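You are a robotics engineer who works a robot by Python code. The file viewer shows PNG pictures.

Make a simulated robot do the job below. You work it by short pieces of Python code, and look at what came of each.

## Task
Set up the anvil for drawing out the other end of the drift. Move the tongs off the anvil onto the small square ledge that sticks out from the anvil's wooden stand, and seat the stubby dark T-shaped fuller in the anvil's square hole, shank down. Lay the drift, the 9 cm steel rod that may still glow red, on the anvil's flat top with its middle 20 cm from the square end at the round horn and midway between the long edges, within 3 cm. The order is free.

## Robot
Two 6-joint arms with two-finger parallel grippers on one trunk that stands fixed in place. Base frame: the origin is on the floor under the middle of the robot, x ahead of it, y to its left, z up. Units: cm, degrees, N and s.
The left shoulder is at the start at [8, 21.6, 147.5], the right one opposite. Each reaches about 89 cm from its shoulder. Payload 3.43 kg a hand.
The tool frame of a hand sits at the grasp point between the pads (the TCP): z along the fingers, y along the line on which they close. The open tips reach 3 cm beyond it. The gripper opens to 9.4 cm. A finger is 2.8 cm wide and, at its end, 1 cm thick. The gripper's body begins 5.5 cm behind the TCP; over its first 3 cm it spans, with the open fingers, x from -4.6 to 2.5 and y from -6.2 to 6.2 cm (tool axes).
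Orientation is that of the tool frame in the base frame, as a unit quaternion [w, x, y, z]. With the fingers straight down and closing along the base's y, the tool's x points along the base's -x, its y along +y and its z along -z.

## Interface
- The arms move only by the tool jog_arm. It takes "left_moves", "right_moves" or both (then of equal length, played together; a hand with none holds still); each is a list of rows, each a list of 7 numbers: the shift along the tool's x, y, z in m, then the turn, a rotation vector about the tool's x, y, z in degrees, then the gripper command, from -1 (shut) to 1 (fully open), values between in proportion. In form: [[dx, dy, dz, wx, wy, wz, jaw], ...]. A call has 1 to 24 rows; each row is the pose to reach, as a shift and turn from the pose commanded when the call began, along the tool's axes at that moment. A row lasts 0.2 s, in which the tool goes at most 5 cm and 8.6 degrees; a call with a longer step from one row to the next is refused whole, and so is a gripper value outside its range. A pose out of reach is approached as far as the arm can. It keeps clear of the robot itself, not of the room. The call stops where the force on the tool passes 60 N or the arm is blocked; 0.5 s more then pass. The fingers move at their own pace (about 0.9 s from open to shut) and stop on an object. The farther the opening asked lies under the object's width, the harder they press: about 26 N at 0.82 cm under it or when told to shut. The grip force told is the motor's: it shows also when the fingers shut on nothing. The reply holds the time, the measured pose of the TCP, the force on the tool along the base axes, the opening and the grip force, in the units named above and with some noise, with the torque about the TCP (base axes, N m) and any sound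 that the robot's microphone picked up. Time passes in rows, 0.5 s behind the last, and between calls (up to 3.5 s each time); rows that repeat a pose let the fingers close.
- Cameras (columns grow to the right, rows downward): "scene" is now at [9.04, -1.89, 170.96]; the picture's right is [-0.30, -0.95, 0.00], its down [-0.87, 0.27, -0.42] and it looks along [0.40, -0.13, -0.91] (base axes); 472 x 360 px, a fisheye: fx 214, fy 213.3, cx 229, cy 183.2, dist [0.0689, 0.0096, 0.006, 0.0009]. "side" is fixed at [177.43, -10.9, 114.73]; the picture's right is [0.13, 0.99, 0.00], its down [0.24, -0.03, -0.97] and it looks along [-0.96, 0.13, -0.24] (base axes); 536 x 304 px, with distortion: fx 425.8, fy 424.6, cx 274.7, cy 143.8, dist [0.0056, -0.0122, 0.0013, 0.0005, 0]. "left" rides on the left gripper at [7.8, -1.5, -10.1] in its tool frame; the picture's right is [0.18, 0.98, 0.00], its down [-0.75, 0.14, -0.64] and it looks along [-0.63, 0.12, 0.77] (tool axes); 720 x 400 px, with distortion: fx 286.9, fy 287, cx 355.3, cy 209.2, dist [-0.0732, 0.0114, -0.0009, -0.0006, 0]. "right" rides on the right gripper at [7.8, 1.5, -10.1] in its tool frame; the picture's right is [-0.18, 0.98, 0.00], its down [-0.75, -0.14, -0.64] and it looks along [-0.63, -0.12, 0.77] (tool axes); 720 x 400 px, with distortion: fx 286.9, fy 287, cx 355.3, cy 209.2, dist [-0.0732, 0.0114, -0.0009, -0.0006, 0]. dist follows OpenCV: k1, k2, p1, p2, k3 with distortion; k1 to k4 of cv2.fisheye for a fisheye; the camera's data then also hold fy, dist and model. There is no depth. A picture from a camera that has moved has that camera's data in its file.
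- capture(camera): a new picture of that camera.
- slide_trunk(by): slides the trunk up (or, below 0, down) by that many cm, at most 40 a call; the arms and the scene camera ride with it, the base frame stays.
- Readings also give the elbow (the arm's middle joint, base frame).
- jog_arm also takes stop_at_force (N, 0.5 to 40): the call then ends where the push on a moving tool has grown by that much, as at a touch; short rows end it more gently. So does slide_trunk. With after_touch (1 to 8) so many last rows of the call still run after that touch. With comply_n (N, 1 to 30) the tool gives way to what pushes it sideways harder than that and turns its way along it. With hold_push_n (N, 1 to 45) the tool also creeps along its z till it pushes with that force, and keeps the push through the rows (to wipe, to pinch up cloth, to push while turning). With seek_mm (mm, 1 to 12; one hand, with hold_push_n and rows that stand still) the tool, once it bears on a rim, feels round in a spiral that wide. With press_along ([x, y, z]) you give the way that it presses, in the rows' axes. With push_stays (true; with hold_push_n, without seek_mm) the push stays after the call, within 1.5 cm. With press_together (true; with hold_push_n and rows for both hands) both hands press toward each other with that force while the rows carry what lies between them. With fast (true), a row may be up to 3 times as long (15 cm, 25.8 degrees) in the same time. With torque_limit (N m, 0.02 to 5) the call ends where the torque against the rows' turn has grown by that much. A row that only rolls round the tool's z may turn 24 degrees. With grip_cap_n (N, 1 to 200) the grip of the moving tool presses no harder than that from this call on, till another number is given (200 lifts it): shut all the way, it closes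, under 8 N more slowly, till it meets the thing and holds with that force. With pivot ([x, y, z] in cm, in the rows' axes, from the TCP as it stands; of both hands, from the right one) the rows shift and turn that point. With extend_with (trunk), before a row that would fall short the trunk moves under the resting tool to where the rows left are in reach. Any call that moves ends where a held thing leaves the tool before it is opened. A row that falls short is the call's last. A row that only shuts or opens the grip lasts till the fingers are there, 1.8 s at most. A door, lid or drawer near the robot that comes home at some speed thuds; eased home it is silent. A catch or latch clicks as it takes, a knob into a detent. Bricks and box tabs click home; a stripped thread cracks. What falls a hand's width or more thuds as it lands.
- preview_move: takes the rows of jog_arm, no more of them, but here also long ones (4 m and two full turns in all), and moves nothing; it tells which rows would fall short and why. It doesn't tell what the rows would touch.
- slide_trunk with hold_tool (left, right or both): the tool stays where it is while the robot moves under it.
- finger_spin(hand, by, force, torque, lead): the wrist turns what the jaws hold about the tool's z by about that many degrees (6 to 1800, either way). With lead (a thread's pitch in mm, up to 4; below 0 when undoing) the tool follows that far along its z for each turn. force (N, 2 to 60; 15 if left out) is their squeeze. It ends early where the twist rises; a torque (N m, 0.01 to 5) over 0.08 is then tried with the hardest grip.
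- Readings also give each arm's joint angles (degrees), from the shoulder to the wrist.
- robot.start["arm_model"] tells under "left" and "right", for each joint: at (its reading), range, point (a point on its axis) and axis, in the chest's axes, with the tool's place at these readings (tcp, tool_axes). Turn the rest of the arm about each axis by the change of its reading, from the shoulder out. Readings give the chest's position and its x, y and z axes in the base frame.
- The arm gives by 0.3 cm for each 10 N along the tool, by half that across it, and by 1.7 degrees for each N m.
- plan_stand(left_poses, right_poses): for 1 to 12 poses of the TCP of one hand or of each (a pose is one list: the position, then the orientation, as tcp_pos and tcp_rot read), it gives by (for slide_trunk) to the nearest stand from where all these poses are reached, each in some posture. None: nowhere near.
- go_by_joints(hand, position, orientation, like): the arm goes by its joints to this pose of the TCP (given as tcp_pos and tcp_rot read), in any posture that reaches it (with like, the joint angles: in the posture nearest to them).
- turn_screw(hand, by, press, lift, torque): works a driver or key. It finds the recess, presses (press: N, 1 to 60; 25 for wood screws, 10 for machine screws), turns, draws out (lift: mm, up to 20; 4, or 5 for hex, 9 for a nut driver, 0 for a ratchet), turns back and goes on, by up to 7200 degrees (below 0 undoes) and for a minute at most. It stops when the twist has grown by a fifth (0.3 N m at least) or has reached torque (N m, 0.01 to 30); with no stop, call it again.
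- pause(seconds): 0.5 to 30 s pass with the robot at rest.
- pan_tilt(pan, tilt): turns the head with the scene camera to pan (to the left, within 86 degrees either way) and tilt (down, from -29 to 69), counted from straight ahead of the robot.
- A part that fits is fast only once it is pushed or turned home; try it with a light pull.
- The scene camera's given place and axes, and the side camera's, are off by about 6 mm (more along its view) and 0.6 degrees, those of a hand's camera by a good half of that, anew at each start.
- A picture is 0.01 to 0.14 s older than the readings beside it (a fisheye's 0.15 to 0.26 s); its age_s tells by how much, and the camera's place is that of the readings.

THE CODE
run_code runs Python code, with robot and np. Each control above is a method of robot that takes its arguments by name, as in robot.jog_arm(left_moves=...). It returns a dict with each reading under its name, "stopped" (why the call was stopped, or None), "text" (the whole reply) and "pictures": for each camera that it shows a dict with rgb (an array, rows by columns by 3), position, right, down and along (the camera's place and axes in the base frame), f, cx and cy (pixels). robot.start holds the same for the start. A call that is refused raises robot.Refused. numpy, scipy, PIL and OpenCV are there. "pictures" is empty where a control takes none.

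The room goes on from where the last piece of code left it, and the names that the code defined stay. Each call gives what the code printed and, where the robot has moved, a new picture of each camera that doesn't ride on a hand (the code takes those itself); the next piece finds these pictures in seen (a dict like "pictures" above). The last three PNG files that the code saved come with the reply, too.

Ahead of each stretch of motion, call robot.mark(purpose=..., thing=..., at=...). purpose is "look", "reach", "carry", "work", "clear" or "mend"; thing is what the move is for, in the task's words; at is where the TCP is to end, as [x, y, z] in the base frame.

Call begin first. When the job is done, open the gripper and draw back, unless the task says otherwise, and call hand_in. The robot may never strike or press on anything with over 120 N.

Request:
begin()

```text
The code runs in /workdir/runs/start0.
time_s: 0.0
left_tcp_pos: [48.9, 32.73, 102.69]
left_tcp_rot: [0.0, 0.0, 1.0, 0.0]
left_force: [-0.5, 0.1, 0.2]
left_torque: [-0.02, -0.01, 0.0]
left_finger_gap: 9.41
left_grip_force: 0.1
left_joint angles: [15.2, 13.3, 0.0, 101.9, 0.0, -115.2, -15.2]
left_elbow: [19.26, 24.76, 113.11]
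right_tcp_pos: [62.44, -20.18, 102.72]
right_tcp_rot: [0.0, 0.001, 1.0, 0.0]
right_force: [-0.5, 0.1, -0.5]
right_torque: [0.03, 0.02, 0.01]
right_finger_gap: 9.39
right_grip_force: 0.0
right_joint angles: [-1.5, 32.6, 0.0, 71.7, 0.0, -104.4, 1.5]
right_elbow: [31.0, -21.03, 119.01]
trunk travel left (down, up): [-80.7, 3.3]
chest position: [0.08, 0.09, 147.53]
chest axes: [[1.0, 0.0, -0.0003], [0.0, 1.0, 0.0], [0.0003, 0.0, 1.0]]
head pan, tilt: [-17.6, 65.2]
at 0 s; pictures: scene, side
```

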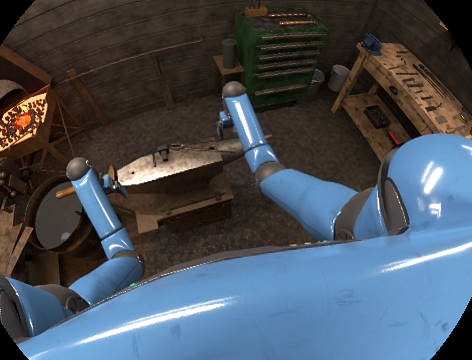

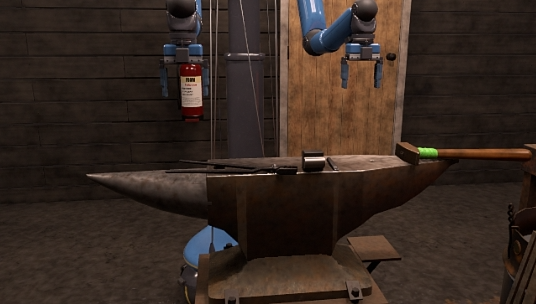

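```python
from PIL import Image
import cv2
print(robot.start.keys())
print(robot.start['arm_model'])
def save(p,name,sc=2,box=None):
    im=Image.fromarray(p['rgb'])
    if box: im=im.crop(box)
    im=im.resize((int(im.width*sc),int(im.height*sc)),Image.LANCZOS); im.save(name)
P={}
for c in ['scene','side','left','right']:
    r=robot.capture(camera=c)
    P[c]=r['pictures'][c]
    print(c,{k:v for k,v in P[c].items() if k!='rgb'})
save(P['scene'],'a.png',6,(80,110,290,250))
save(P['left'],'b.png',2)
save(P['right'],'c.png',2)
```

```text
dict_keys(['stopped', 'text', 'time_s', 'left_tcp_pos', 'left_tcp_rot', 'left_force', 'left_torque', 'left_finger_gap', 'left_grip_force', 'left_joint angles', 'left_elbow', 'right_tcp_pos', 'right_tcp_rot', 'right_force', 'right_torque', 'right_finger_gap', 'right_grip_force', 'right_joint angles', 'right_elbow', 'trunk travel left (down, up)', 'chest position', 'chest axes', 'head pan, tilt', 'pictures', 'arm_model'])
{'left': {'at': [15.16, 13.34, 0.0, 101.86, 0.0, -115.17, -15.16], 'range': [[-107.0, 107.0], [-66.0, 124.0], [0.0, 0.0], [2.0, 147.0], [-164.0, 164.0], [-115.0, 115.0], [-172.0, 172.0]], 'point': [[7.96, 21.56, 10.21], [7.96, 21.56, 0.02], [10.38, 22.22, -10.56], [19.51, 24.69, -34.39], [29.91, 27.51, -33.41], [48.77, 32.62, -24.21], [48.77, 32.62, -31.21]], 'axis': [[-0.0003, 0.0, 1.0], [0.2615, -0.9652, 0.0], [0.0, 0.0, 0.0], [0.2615, -0.9652, 0.0], [-0.8732, -0.2366, -0.426], [0.2616, -0.9652, 0.0], [-0.0007, -0.0002, 1.0]], 'slides': [False, False, False, False, False, False, False], 'tcp': [48.78, 32.62, -44.71], 'tool_axes': [[-1.0, 0.0, -0.0007], [0.0, 1.0, 0.0002], [0.0007, 0.0002, -1.0]]}, 'right': {'at': [-1.53, 32.63, 0.0, 71.75, 0.0, -104.38, 1.53], 'range': [[-107.0, 107.0], [-66.0, 124.0], [0.0, 0.0], [2.0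, 147.0], [-164.0, 164.0], [-115.0, 115.0], [-172.0, 172.0]], 'point': [[7.96, -21.57, 10.21], [7.96, -21.57, 0.02], [13.82, -21.41, -9.13], [30.62, -20.96, -28.5], [41.38, -20.67, -29.56], [62.29, -20.11, -24.19], [62.29, -20.11, -31.19]], 'axis': [[0.0003, 0.0, -1.0], [0.0267, -0.9996, 0.0], [0.0, 0.0, 0.0], [0.0267, -0.9996, 0.0], [0.9683, 0.0259, 0.2486], [0.0267, -0.9996, 0.0], [0.0003, 0.0, -1.0]], 'slides': [False, False, False, False, False, False, False], 'tcp': [62.29, -20.11, -44.69], 'tool_axes': [[-1.0, 0.0, -0.0003], [0.0, 1.0, 0.0], [0.0003, 0.0, -1.0]]}}
scene {'position': array([  9.04,  -1.89, 170.96]), 'right': array([-3.023e-01, -9.532e-01,  1.000e-04]), 'down': array([-0.8655,  0.2744, -0.4192]), 'along': array([ 0.3995, -0.1268, -0.9079]), 'f': 214.0, 'cx': 229.0, 'cy': 183.2, 'fy': 213.3, 'dist': array([0.0689, 0.0096, 0.006 , 0.0009]), 'model': 'fisheye', 'age_s': 0.229}
side {'position': array([177.43, -10.9 , 114.73]), 'right': array([0.129 , 0.9916, 0.    ]), 'down': array([ 0.2398, -0.0312, -0.9703]), 'along': array([-0.9622,  0.1252, -0.2418]), 'f': 425.8, 'cx': 274.7, 'cy': 143.8, 'fy': 424.6, 'dist': array([ 0.0056, -0.0122,  0.0013,  0.0005,  0.    ]), 'model': 'radial', 'age_s': 0.088}
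left {'position': array([ 41.04,  31.23, 112.88]), 'right': array([-0.1845,  0.9828,  0.001 ]), 'down': array([0.7534, 0.1408, 0.6424]), 'along': array([ 0.6312,  0.1193, -0.7664]), 'f': 286.9, 'cx': 355.3, 'cy': 209.2, 'fy': 287.0, 'dist': array([-0.0732,  0.0114, -0.0009, -0.0006,  0.    ]), 'model': 'radial', 'age_s': 0.047}
right {'position': array([ 54.48, -18.62, 112.81]), 'right': array([ 0.1835,  0.983 , -0.001 ]), 'down': array([ 0.7552, -0.1403,  0.6403]), 'along': array([ 0.6293, -0.1183, -0.7682]), 'f': 286.9, 'cx': 355.3, 'cy': 209.2, 'fy': 287.0, 'dist': array([-0.0732,  0.0114, -0.0009, -0.0006,  0.    ]), 'model': 'radial', 'age_s': 0.034}
at 0 s; pictures: a.png, b.png, c.png
```

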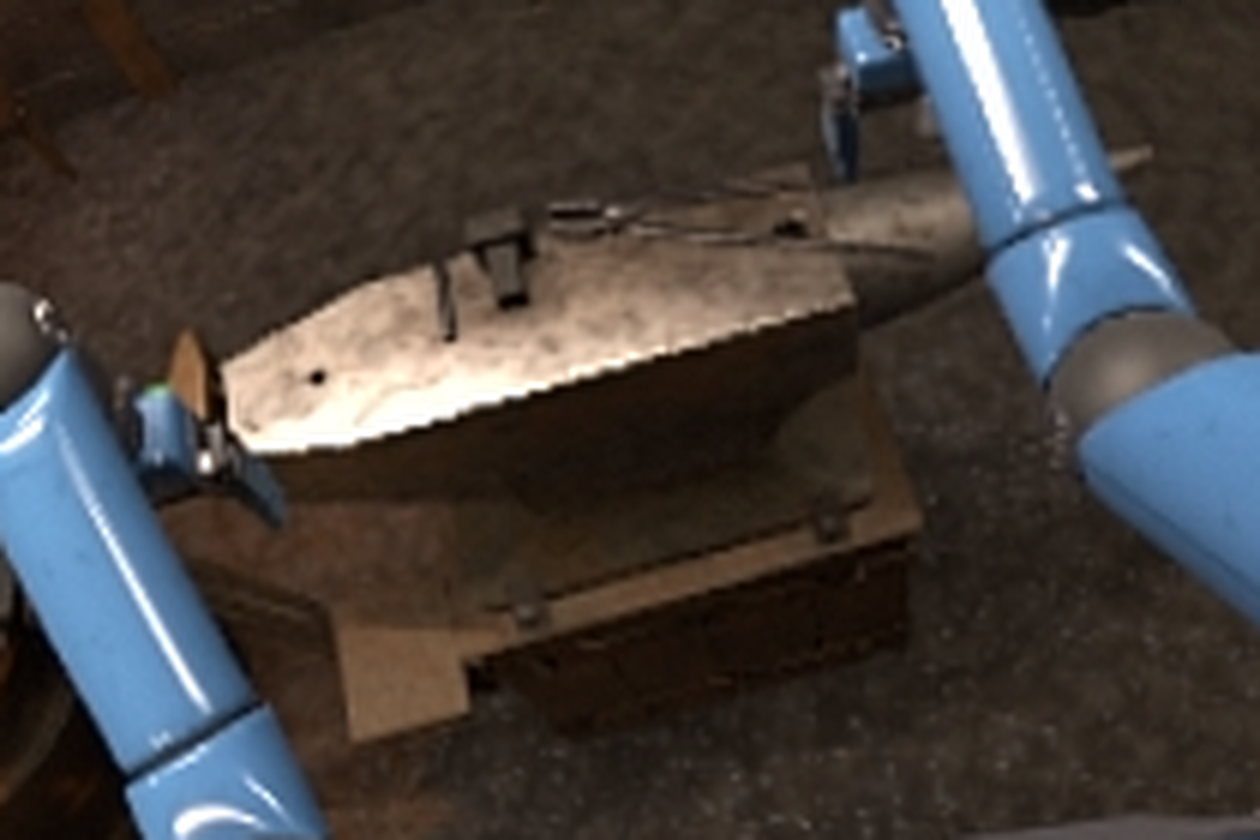

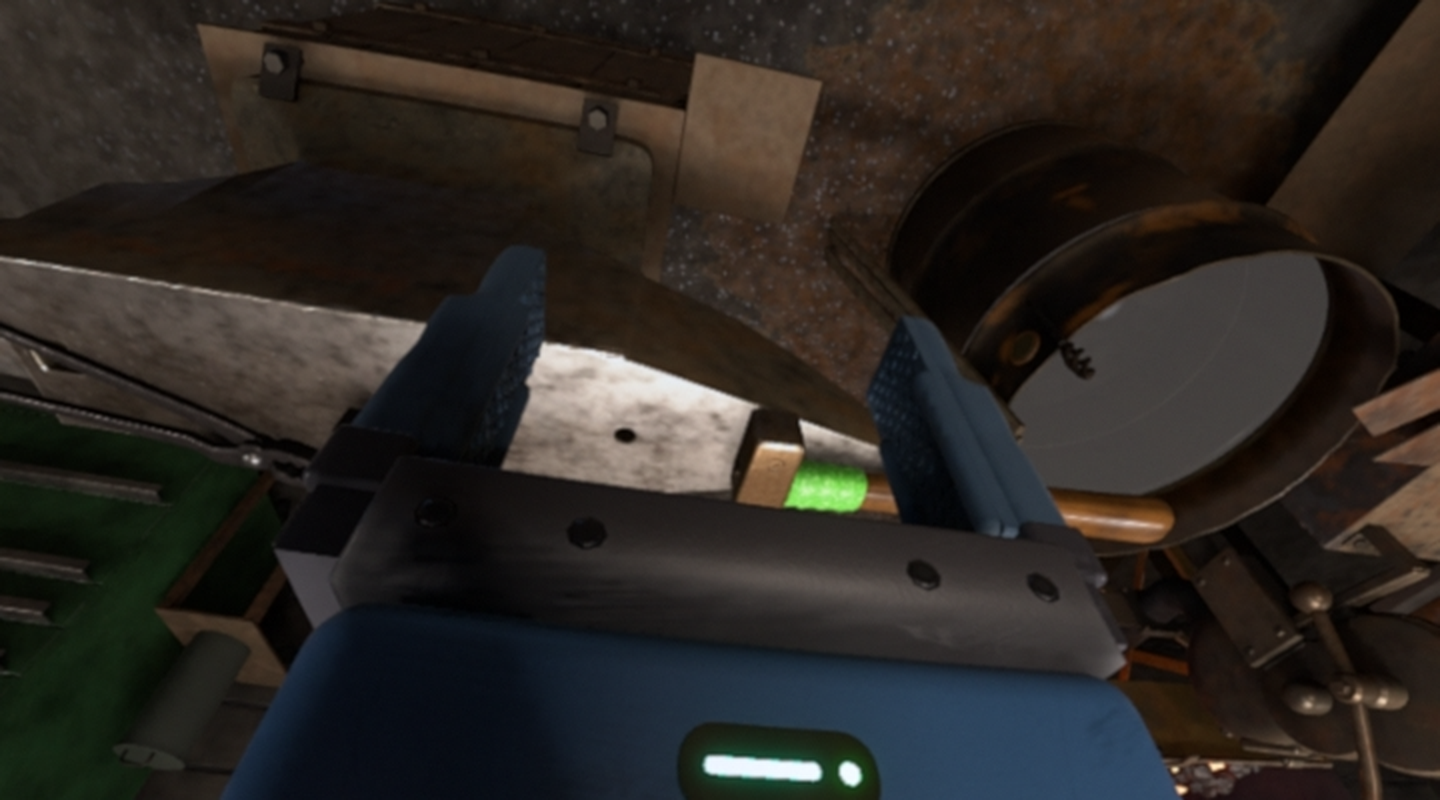

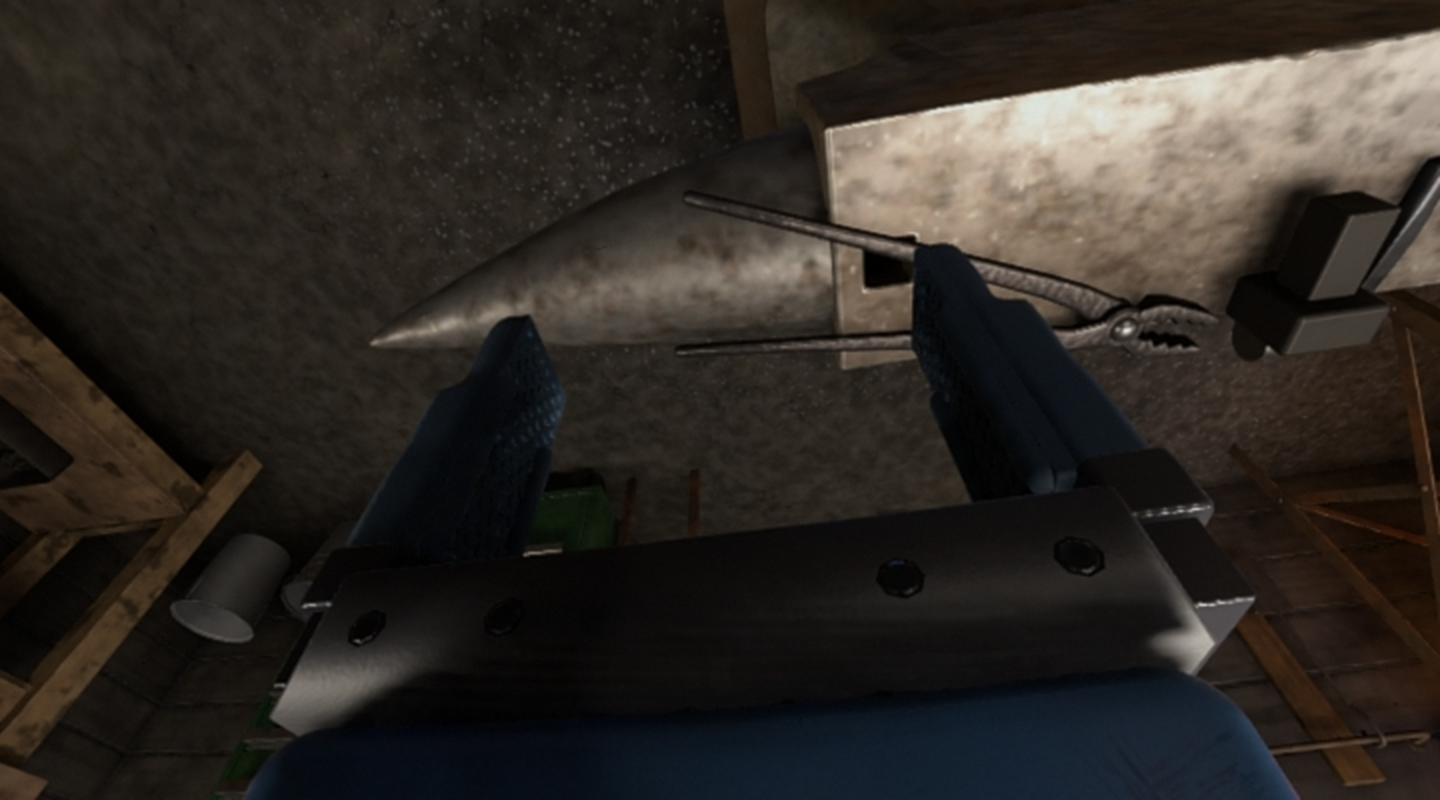

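```python
from scipy.spatial.transform import Rotation as Rot
def KD(p):
    K=np.array([[p['f'],0,p['cx']],[0,p.get('fy',p['f']),p['cy']],[0,0,1.]]);return K,np.array(p['dist'],float)
def Rm(p):
    R=np.array([p['right'],p['down'],p['along']]).T
    u,s,vt=np.linalg.svd(R);return u@vt
def ray(p,u,v):
    K,D=KD(p);pt=np.array([[[u,v]]],float)
    if p['model']=='fisheye': n=cv2.fisheye.undistortPoints(pt,K,D)[0,0]
    else: n=cv2.undistortPointsIter(pt,K,D,None,None,(3,100,1e-9))[0,0]
    d=Rm(p)@np.array([n[0],n[1],1]);return np.array(p['position'],float),d/np.linalg.norm(d)
def proj(p,X):
    X=np.atleast_2d(np.array(X,float));K,D=KD(p)
    Xc=(X-p['position'])@Rm(p)
    if p['model']=='fisheye': uv=cv2.fisheye.projectPoints(Xc[:,None,:],np.zeros(3),np.zeros(3),K,D)[0]
    else: uv=cv2.projectPoints(Xc,np.zeros(3),np.zeros(3),K,D)[0]
    return uv.reshape(-1,2)
def onz(p,u,v,z):
    o,d=ray(p,u,v);return o+d*(z-o[2])/d[2]
def tri(*obs):
    A=np.zeros((3,3));b=np.zeros(3);L=[]
    for p,u,v in obs:
        o,d=ray(p,u,v);M=np.eye(3)-np.outer(d,d);A+=M;b+=M@o;L.append((o,M))
    X=np.linalg.solve(A,b);return X.round(2),[round(float(np.linalg.norm(M@(X-o))),2) for o,M in L]
def zoom(p,name,box,sc=6,gamma=1.0,grid=10,pts=None):
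    a=(255*(p['rgb']/255.)**gamma).astype(np.uint8)
    im=Image.fromarray(a).crop(box);im=im.resize((im.width*sc,im.height*sc),Image.BICUBIC)
    a=np.array(im).copy()
    if grid:
        for u in range(-(-box[0]//grid)*grid,box[2],grid):
            x=int((u-box[0]+.5)*sc);cv2.line(a,(x,0),(x,8),(0,255,0),1);cv2.putText(a,str(u),(x-12,20),0,.35,(0,255,0))
        for v in range(-(-box[1]//grid)*grid,box[3],grid):
            y=int((v-box[1]+.5)*sc);cv2.line(a,(0,y),(8,y),(0,255,0),1);cv2.putText(a,str(v),(10,y+4),0,.35,(0,255,0))
    if pts is not None:
        for u,v in pts:
            cv2.circle(a,(int((u-box[0]+.5)*sc),int((v-box[1]+.5)*sc)),3,(255,0,0),1)
    Image.fromarray(a).save(name)
np.set_printoptions(precision=2,suppress=True)
def avgcap(c,n=6):
    ps=[robot.capture(camera=c)['pictures'][c] for i in range(n)]
    p=dict(ps[-1]);p['rgb']=np.mean([q['rgb'].astype(float) for q in ps],0).round().astype(np.uint8)
    p['position']=np.mean([q['position'] for q in ps],0)
    return p
for c in P: P[c]=avgcap(c)
P0=dict(P)
zoom(P['side'],'a.png',(150,120,450,304),5,.6)
zoom(P['right'],'b.png',(520,50,720,210),7,.6)
zoom(P['right'],'c.png',(320,30,560,210),6,.6)
```

```text
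at 0 s; pictures: a.png, b.png, c.png
```

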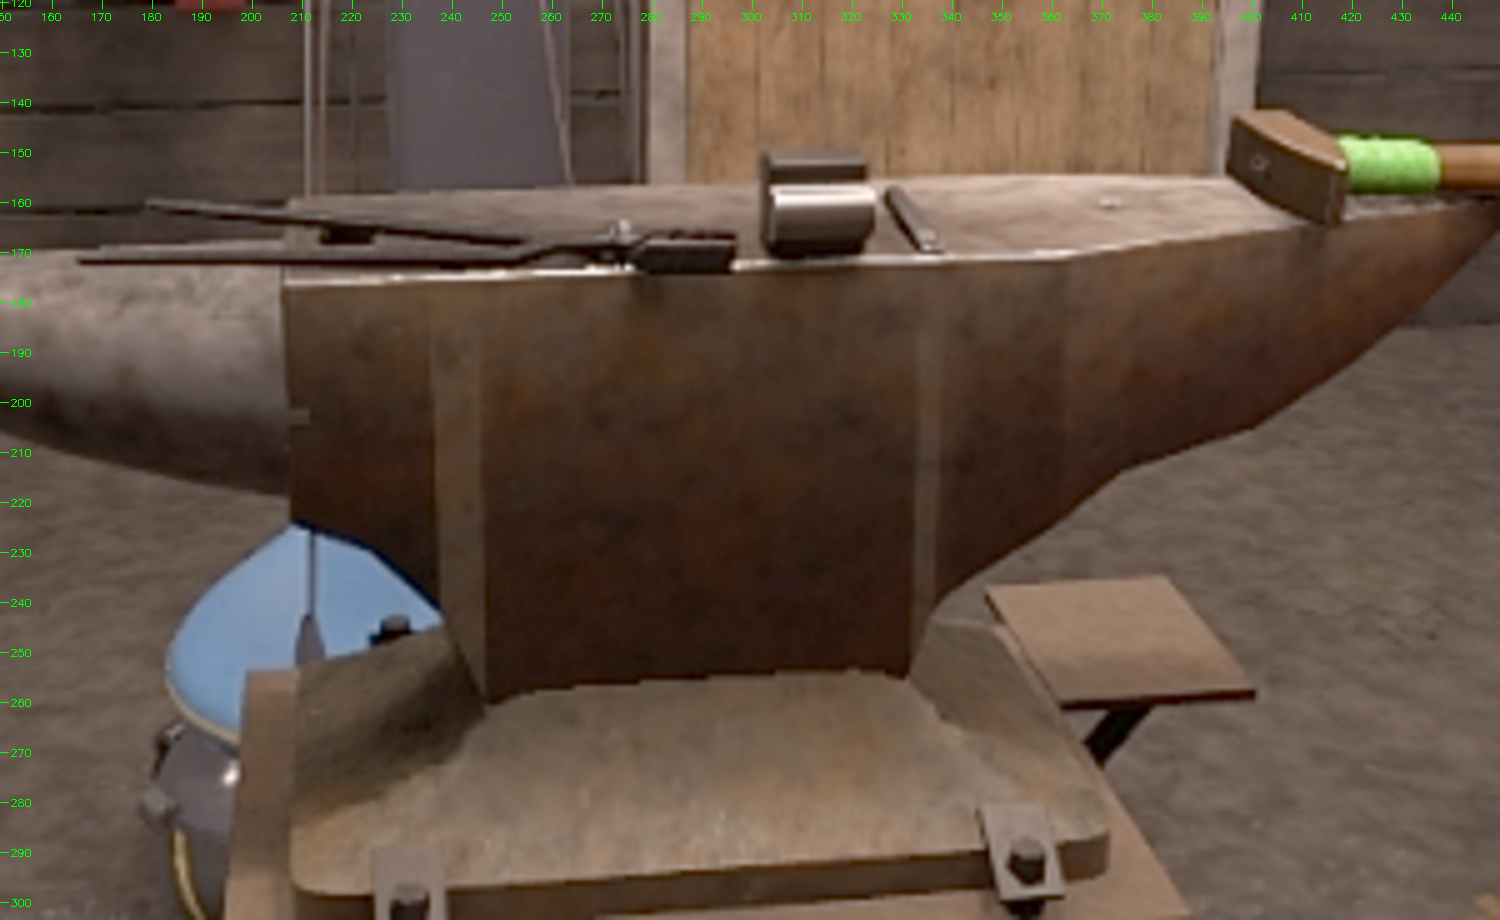

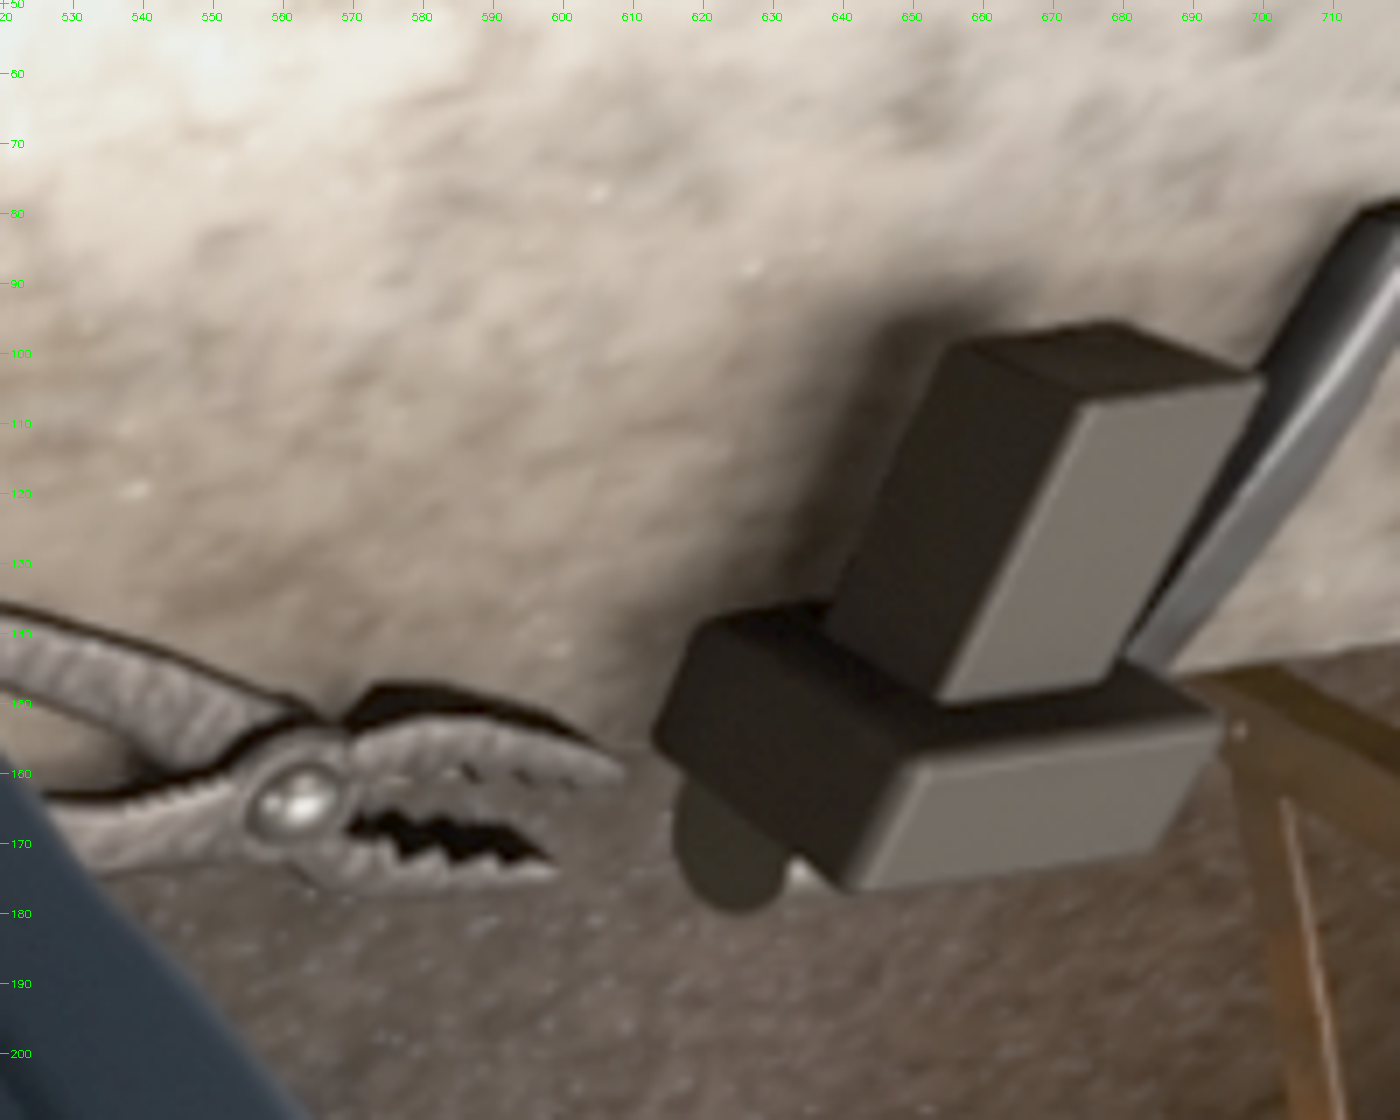

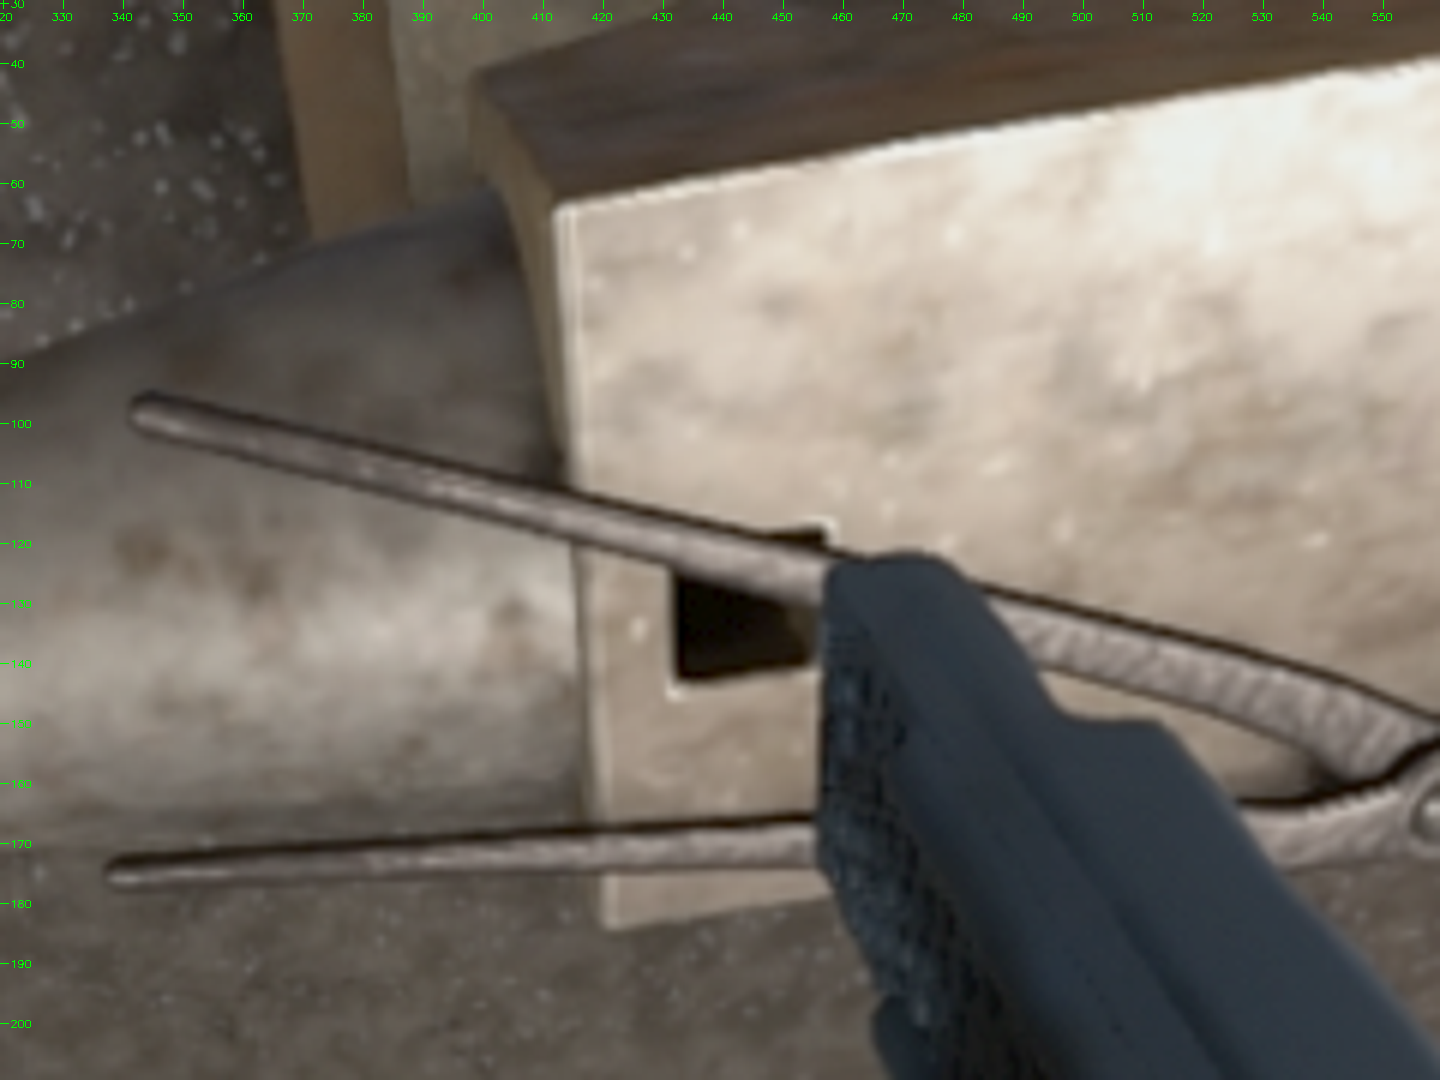

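```python
zoom(P['left'],'a.png',(270,10,450,150),7,.6)
zoom(P['scene'],'b.png',(110,130,250,240),10,.6)
zoom(P['left'],'c.png',(0,110,200,250),7,.6)
R_,S_,L_,C_=P['right'],P['side'],P['left'],P['scene']
print('corner near',tri((R_,412,63.5),(S_,207.5,159.3),(C_,222,159.5)))
print('corner far',tri((R_,420,184.5),(S_,206,176.5),(C_,214.3,137)))
print('horn tip',tri((R_,184.5,172),(S_,86,175),(C_,271.5,135.2)))
print('rein near',tri((R_,341.5,98),(S_,179,160.3)))
print('rein far',tri((R_,337.5,175),(S_,165.3,171.5)))
print('rivet',tri((R_,562,164),(S_,274,164.5),(L_,126,228.5)))
print('pritchel',tri((L_,312,217.3),(S_,371.5,160.2),(C_,132.5,172.3)))
```

```text
corner near (array([ 61.85, -14.68,  81.81]), [0.51, 0.07, 0.47])
corner far (array([ 76.56, -14.73,  81.74]), [0.77, 0.11, 0.72])
horn tip (array([ 69.52, -44.82,  80.83]), [0.55, 0.26, 0.64])
rein near (array([ 64.17, -22.12,  82.48]), [0.19, 0.19])
rein far (array([ 73.55, -24.67,  82.35]), [0.18, 0.18])
rivet (array([75.61,  2.55, 83.62]), [0.34, 0.4, 0.45])
pritchel (array([68.88, 30.01, 81.85]), [0.33, 0.15, 0.47])
at 0 s; pictures: a.png, b.png, c.png
```

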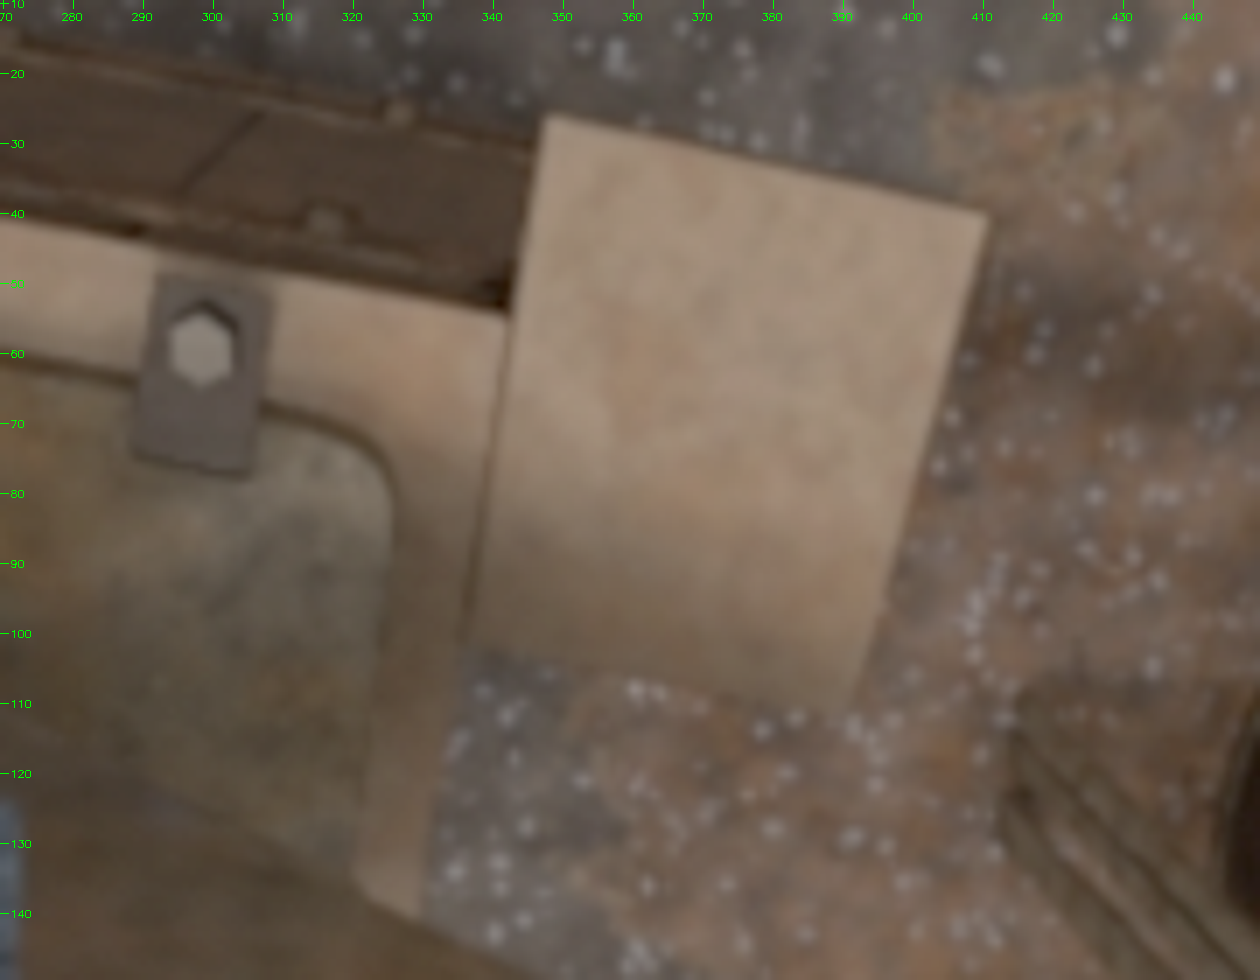

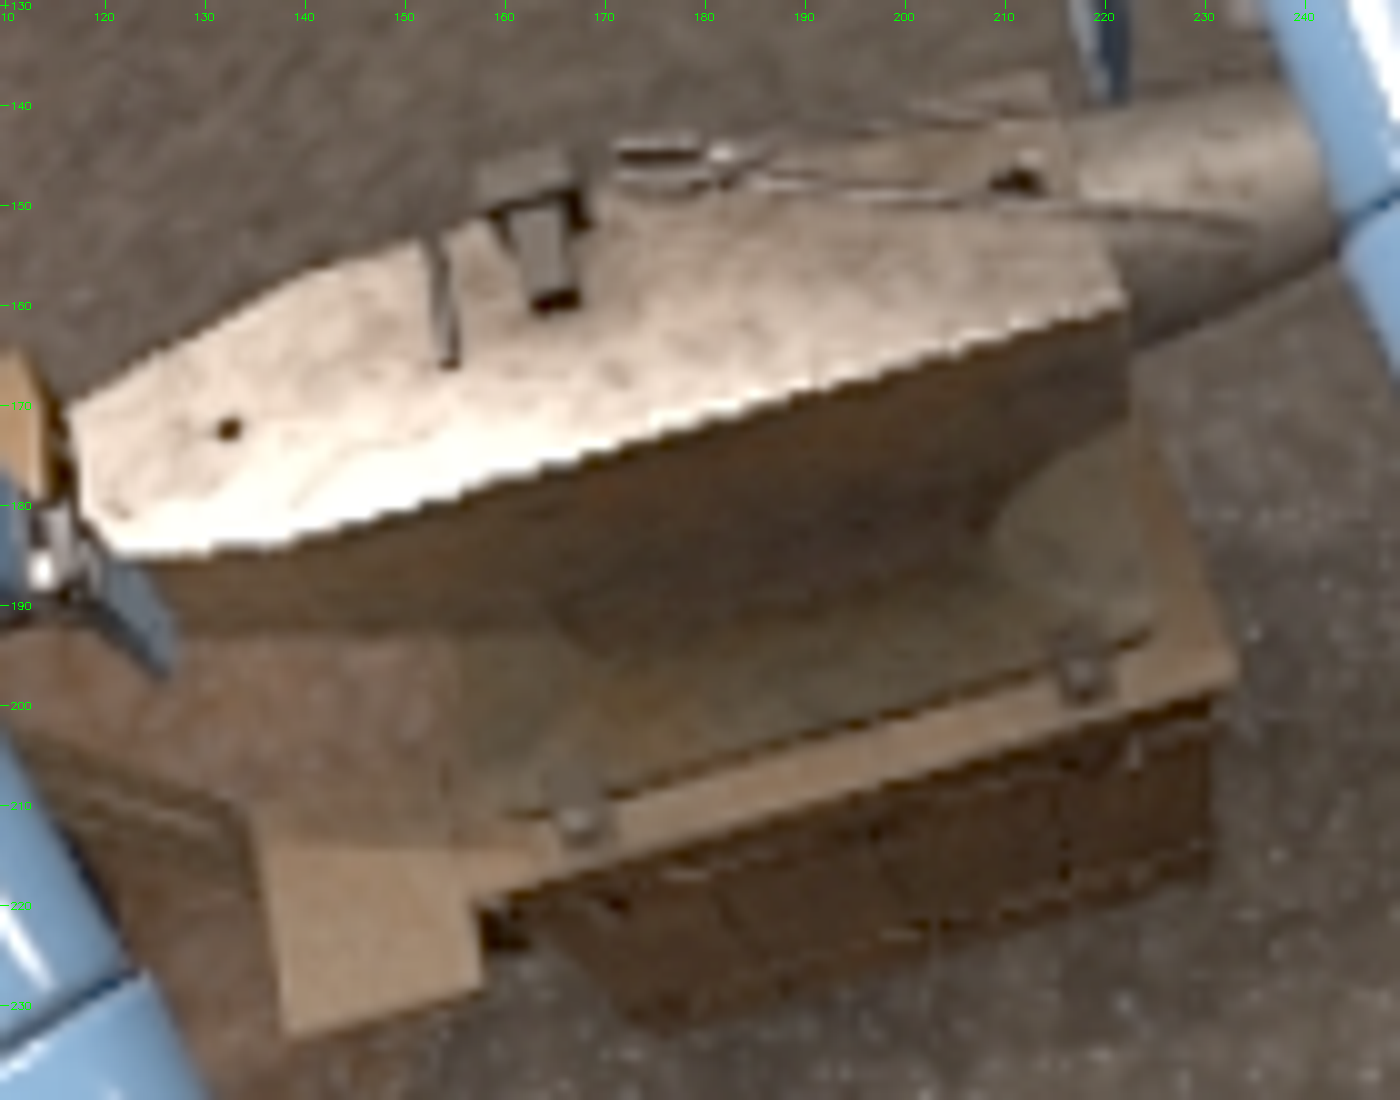

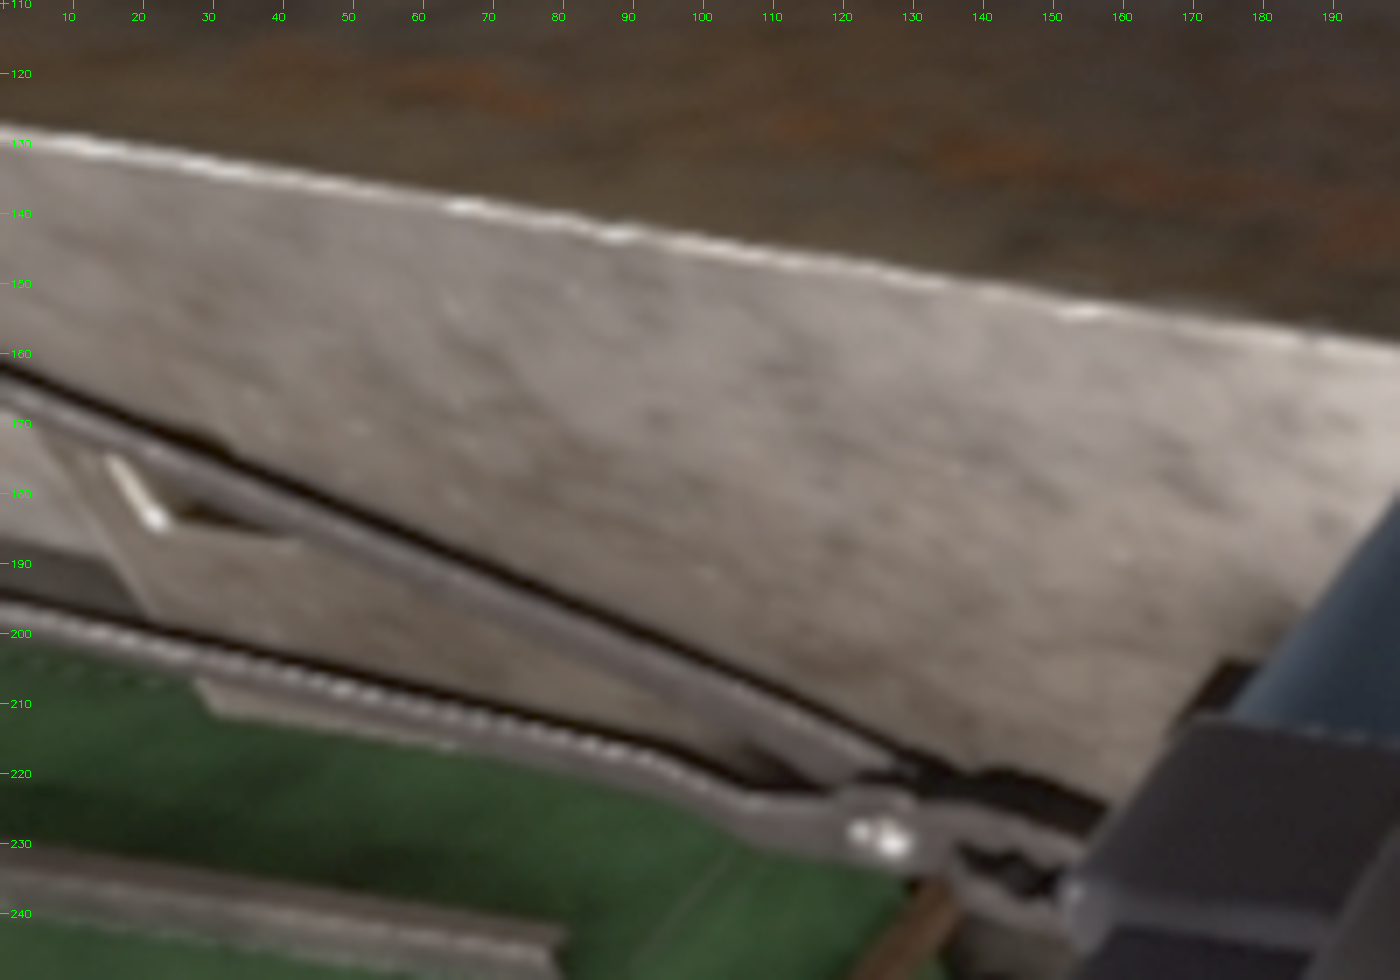

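```python
from scipy.optimize import least_squares
OBS={
'cn':dict(right=(412,63.5),side=(207.5,159.3),scene=(222,159.5)),
'cf':dict(right=(420,184.5),side=(206,176.5),scene=(214.3,136.7),left=(30,211.5)),
'horn':dict(right=(184.5,172),side=(86,175),scene=(271.5,135.2)),
'rn':dict(right=(341.5,98),side=(179,160.3),scene=(235.5,152.5)),
'rf':dict(right=(337.5,175),side=(165.3,171.5)),
'riv':dict(right=(562,164),side=(274,164.5),left=(126,228.5),scene=(181.7,145)),
'prit':dict(left=(312,217.3),side=(371.5,160.2),scene=(132.5,172.3)),
'l1':dict(left=(347.5,25.7),side=(346.5,237.3),scene=(158,228)),
'l2':dict(left=(411,40.3),side=(382.7,234.7),scene=(138.2,233.3)),
'l3':dict(left=(391.5,111),side=(400.5,257.3)),
'st':dict(left=(98,12.5),scene=(233.5,198),side=(199,254)),
'b1':dict(left=(298.5,59.5),scene=(167.5,211.5)),
'b2':dict(left=(137,31),scene=(218,196.7),side=(228.5,243.5)),
'hc':dict(left=(22,184),right=(432,144.5)),
}
def corr(p,x):
    q=dict(p);R=Rm(p);R2=R@Rot.from_rotvec(np.radians(x[3:])).as_matrix()
    q['position']=np.array(p['position'])+R@x[:3];q['right'],q['down'],q['along']=R2.T;return q
cams=['scene','side','left','right'];names=list(OBS)
X0=np.array([tri(*[(P0[c],*uv) for c,uv in OBS[n].items()])[0] for n in names])
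sig={'scene':[.4,.4,.7,.4,.4,.4],'side':[.4,.4,.7,.4,.4,.4],'left':[.2,.2,.35,.22,.22,.22],'right':[.2,.2,.35,.22,.22,.22]}
def res(v):
    X=v[24:].reshape(-1,3);r=[]
    for i,c in enumerate(cams):
        x=v[6*i:6*i+6];q=corr(P0[c],x);r+=list(x/sig[c])
        for j,n in enumerate(names):
            if c in OBS[n]: r+=list((proj(q,X[j])[0]-OBS[n][c])/.5)
    return np.array(r)
s=least_squares(res,np.r_[np.zeros(24),X0.ravel()],loss='soft_l1')
CX={c:s.x[6*i:6*i+6] for i,c in enumerate(cams)}
print(CX,np.sqrt(np.mean(s.fun**2)))
cov=np.linalg.inv(s.jac.T@s.jac);sd=np.sqrt(np.diag(cov))[24:].reshape(-1,3)
for n,X,e in zip(names,s.x[24:].reshape(-1,3),sd): print(n,X,e)
Q={c:corr(P0[c],CX[c]) for c in cams}
def ortho(p,name,z,xr,yr,sc=25,gamma=.6,step=2):
    xs=np.arange(xr[1],xr[0],-1/sc);ys=np.arange(yr[1],yr[0],-1/sc)
    XX,YY=np.meshgrid(xs,ys,indexing='ij')
    uv=proj(p,np.c_[XX.ravel(),YY.ravel(),np.full(XX.size,z)]).reshape(*XX.shape,2).astype(np.float32)
    a=cv2.remap((255*(p['rgb']/255.)**gamma).astype(np.uint8),uv[...,0],uv[...,1],cv2.INTER_CUBIC)
    b=a.copy()
    for x in range(int(np.ceil(xr[0]/step))*step,int(xr[1])+1,step):
        r=int((xr[1]-x)*sc);cv2.line(b,(0,r),(b.shape[1],r),(0,255,0),1);cv2.putText(a,str(x),(2,r-2),0,.45,(0,255,0));cv2.putText(b,str(x),(2,r-2),0,.45,(0,255,0))
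    for y in range(int(np.ceil(yr[0]/step))*step,int(yr[1])+1,step):
        r=int((yr[1]-y)*sc);cv2.line(b,(r,0),(r,b.shape[0]),(0,255,0),1);cv2.putText(a,str(y),(r+2,12),0,.45,(0,255,0));cv2.putText(b,str(y),(r+2,12),0,.45,(0,255,0))
    Image.fromarray(cv2.addWeighted(a,.75,b,.25,0)).save(name)
ortho(Q['right'],'a.png',82.4,(58,82),(-28,24),28)
ortho(Q['scene'],'b.png',82.4,(58,82),(-28,24),28)
ortho(Q['left'],'c.png',54,(35,75),(-20,50),20)
```

```text
{'scene': array([-0.18, -0.08,  0.02,  0.31, -0.25, -0.03]), 'side': array([ 0.05, -0.09,  0.02, -0.19,  0.13, -0.15]), 'left': array([ 0.02,  0.15, -0.3 ,  0.08, -0.1 , -0.28]), 'right': array([-0.09, -0.2 ,  0.46,  0.08, -0.02,  0.02])} 0.498511936240964
cn [ 62.25 -14.45  81.59] [0.32 0.2  0.41]
cf [ 77.15 -14.43  81.63] [0.34 0.21 0.38]
horn [ 69.94 -44.58  80.8 ] [0.34 0.31 0.41]
rn [ 64.18 -22.02  82.12] [0.32 0.21 0.41]
rf [ 73.48 -24.57  82.02] [0.33 0.23 0.38]
riv [75.8   2.48 83.47] [0.33 0.2  0.36]
prit [69.46 30.14 81.84] [0.34 0.22 0.41]
l1 [48.62 30.94 48.28] [0.34 0.29 0.63]
l2 [48.67 43.85 48.49] [0.35 0.34 0.65]
l3 [63.72 43.82 48.21] [0.36 0.34 0.6 ]
st [ 54.1  -18.38  48.33] [0.35 0.3  0.56]
b1 [55.8  22.41 51.66] [0.41 0.28 1.07]
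b2 [55.58 -8.9  51.96] [0.34 0.3  0.55]
hc [ 71.58 -12.73  81.61] [0.32 0.21 0.38]
at 0 s; pictures: a.png, b.png, c.png
```

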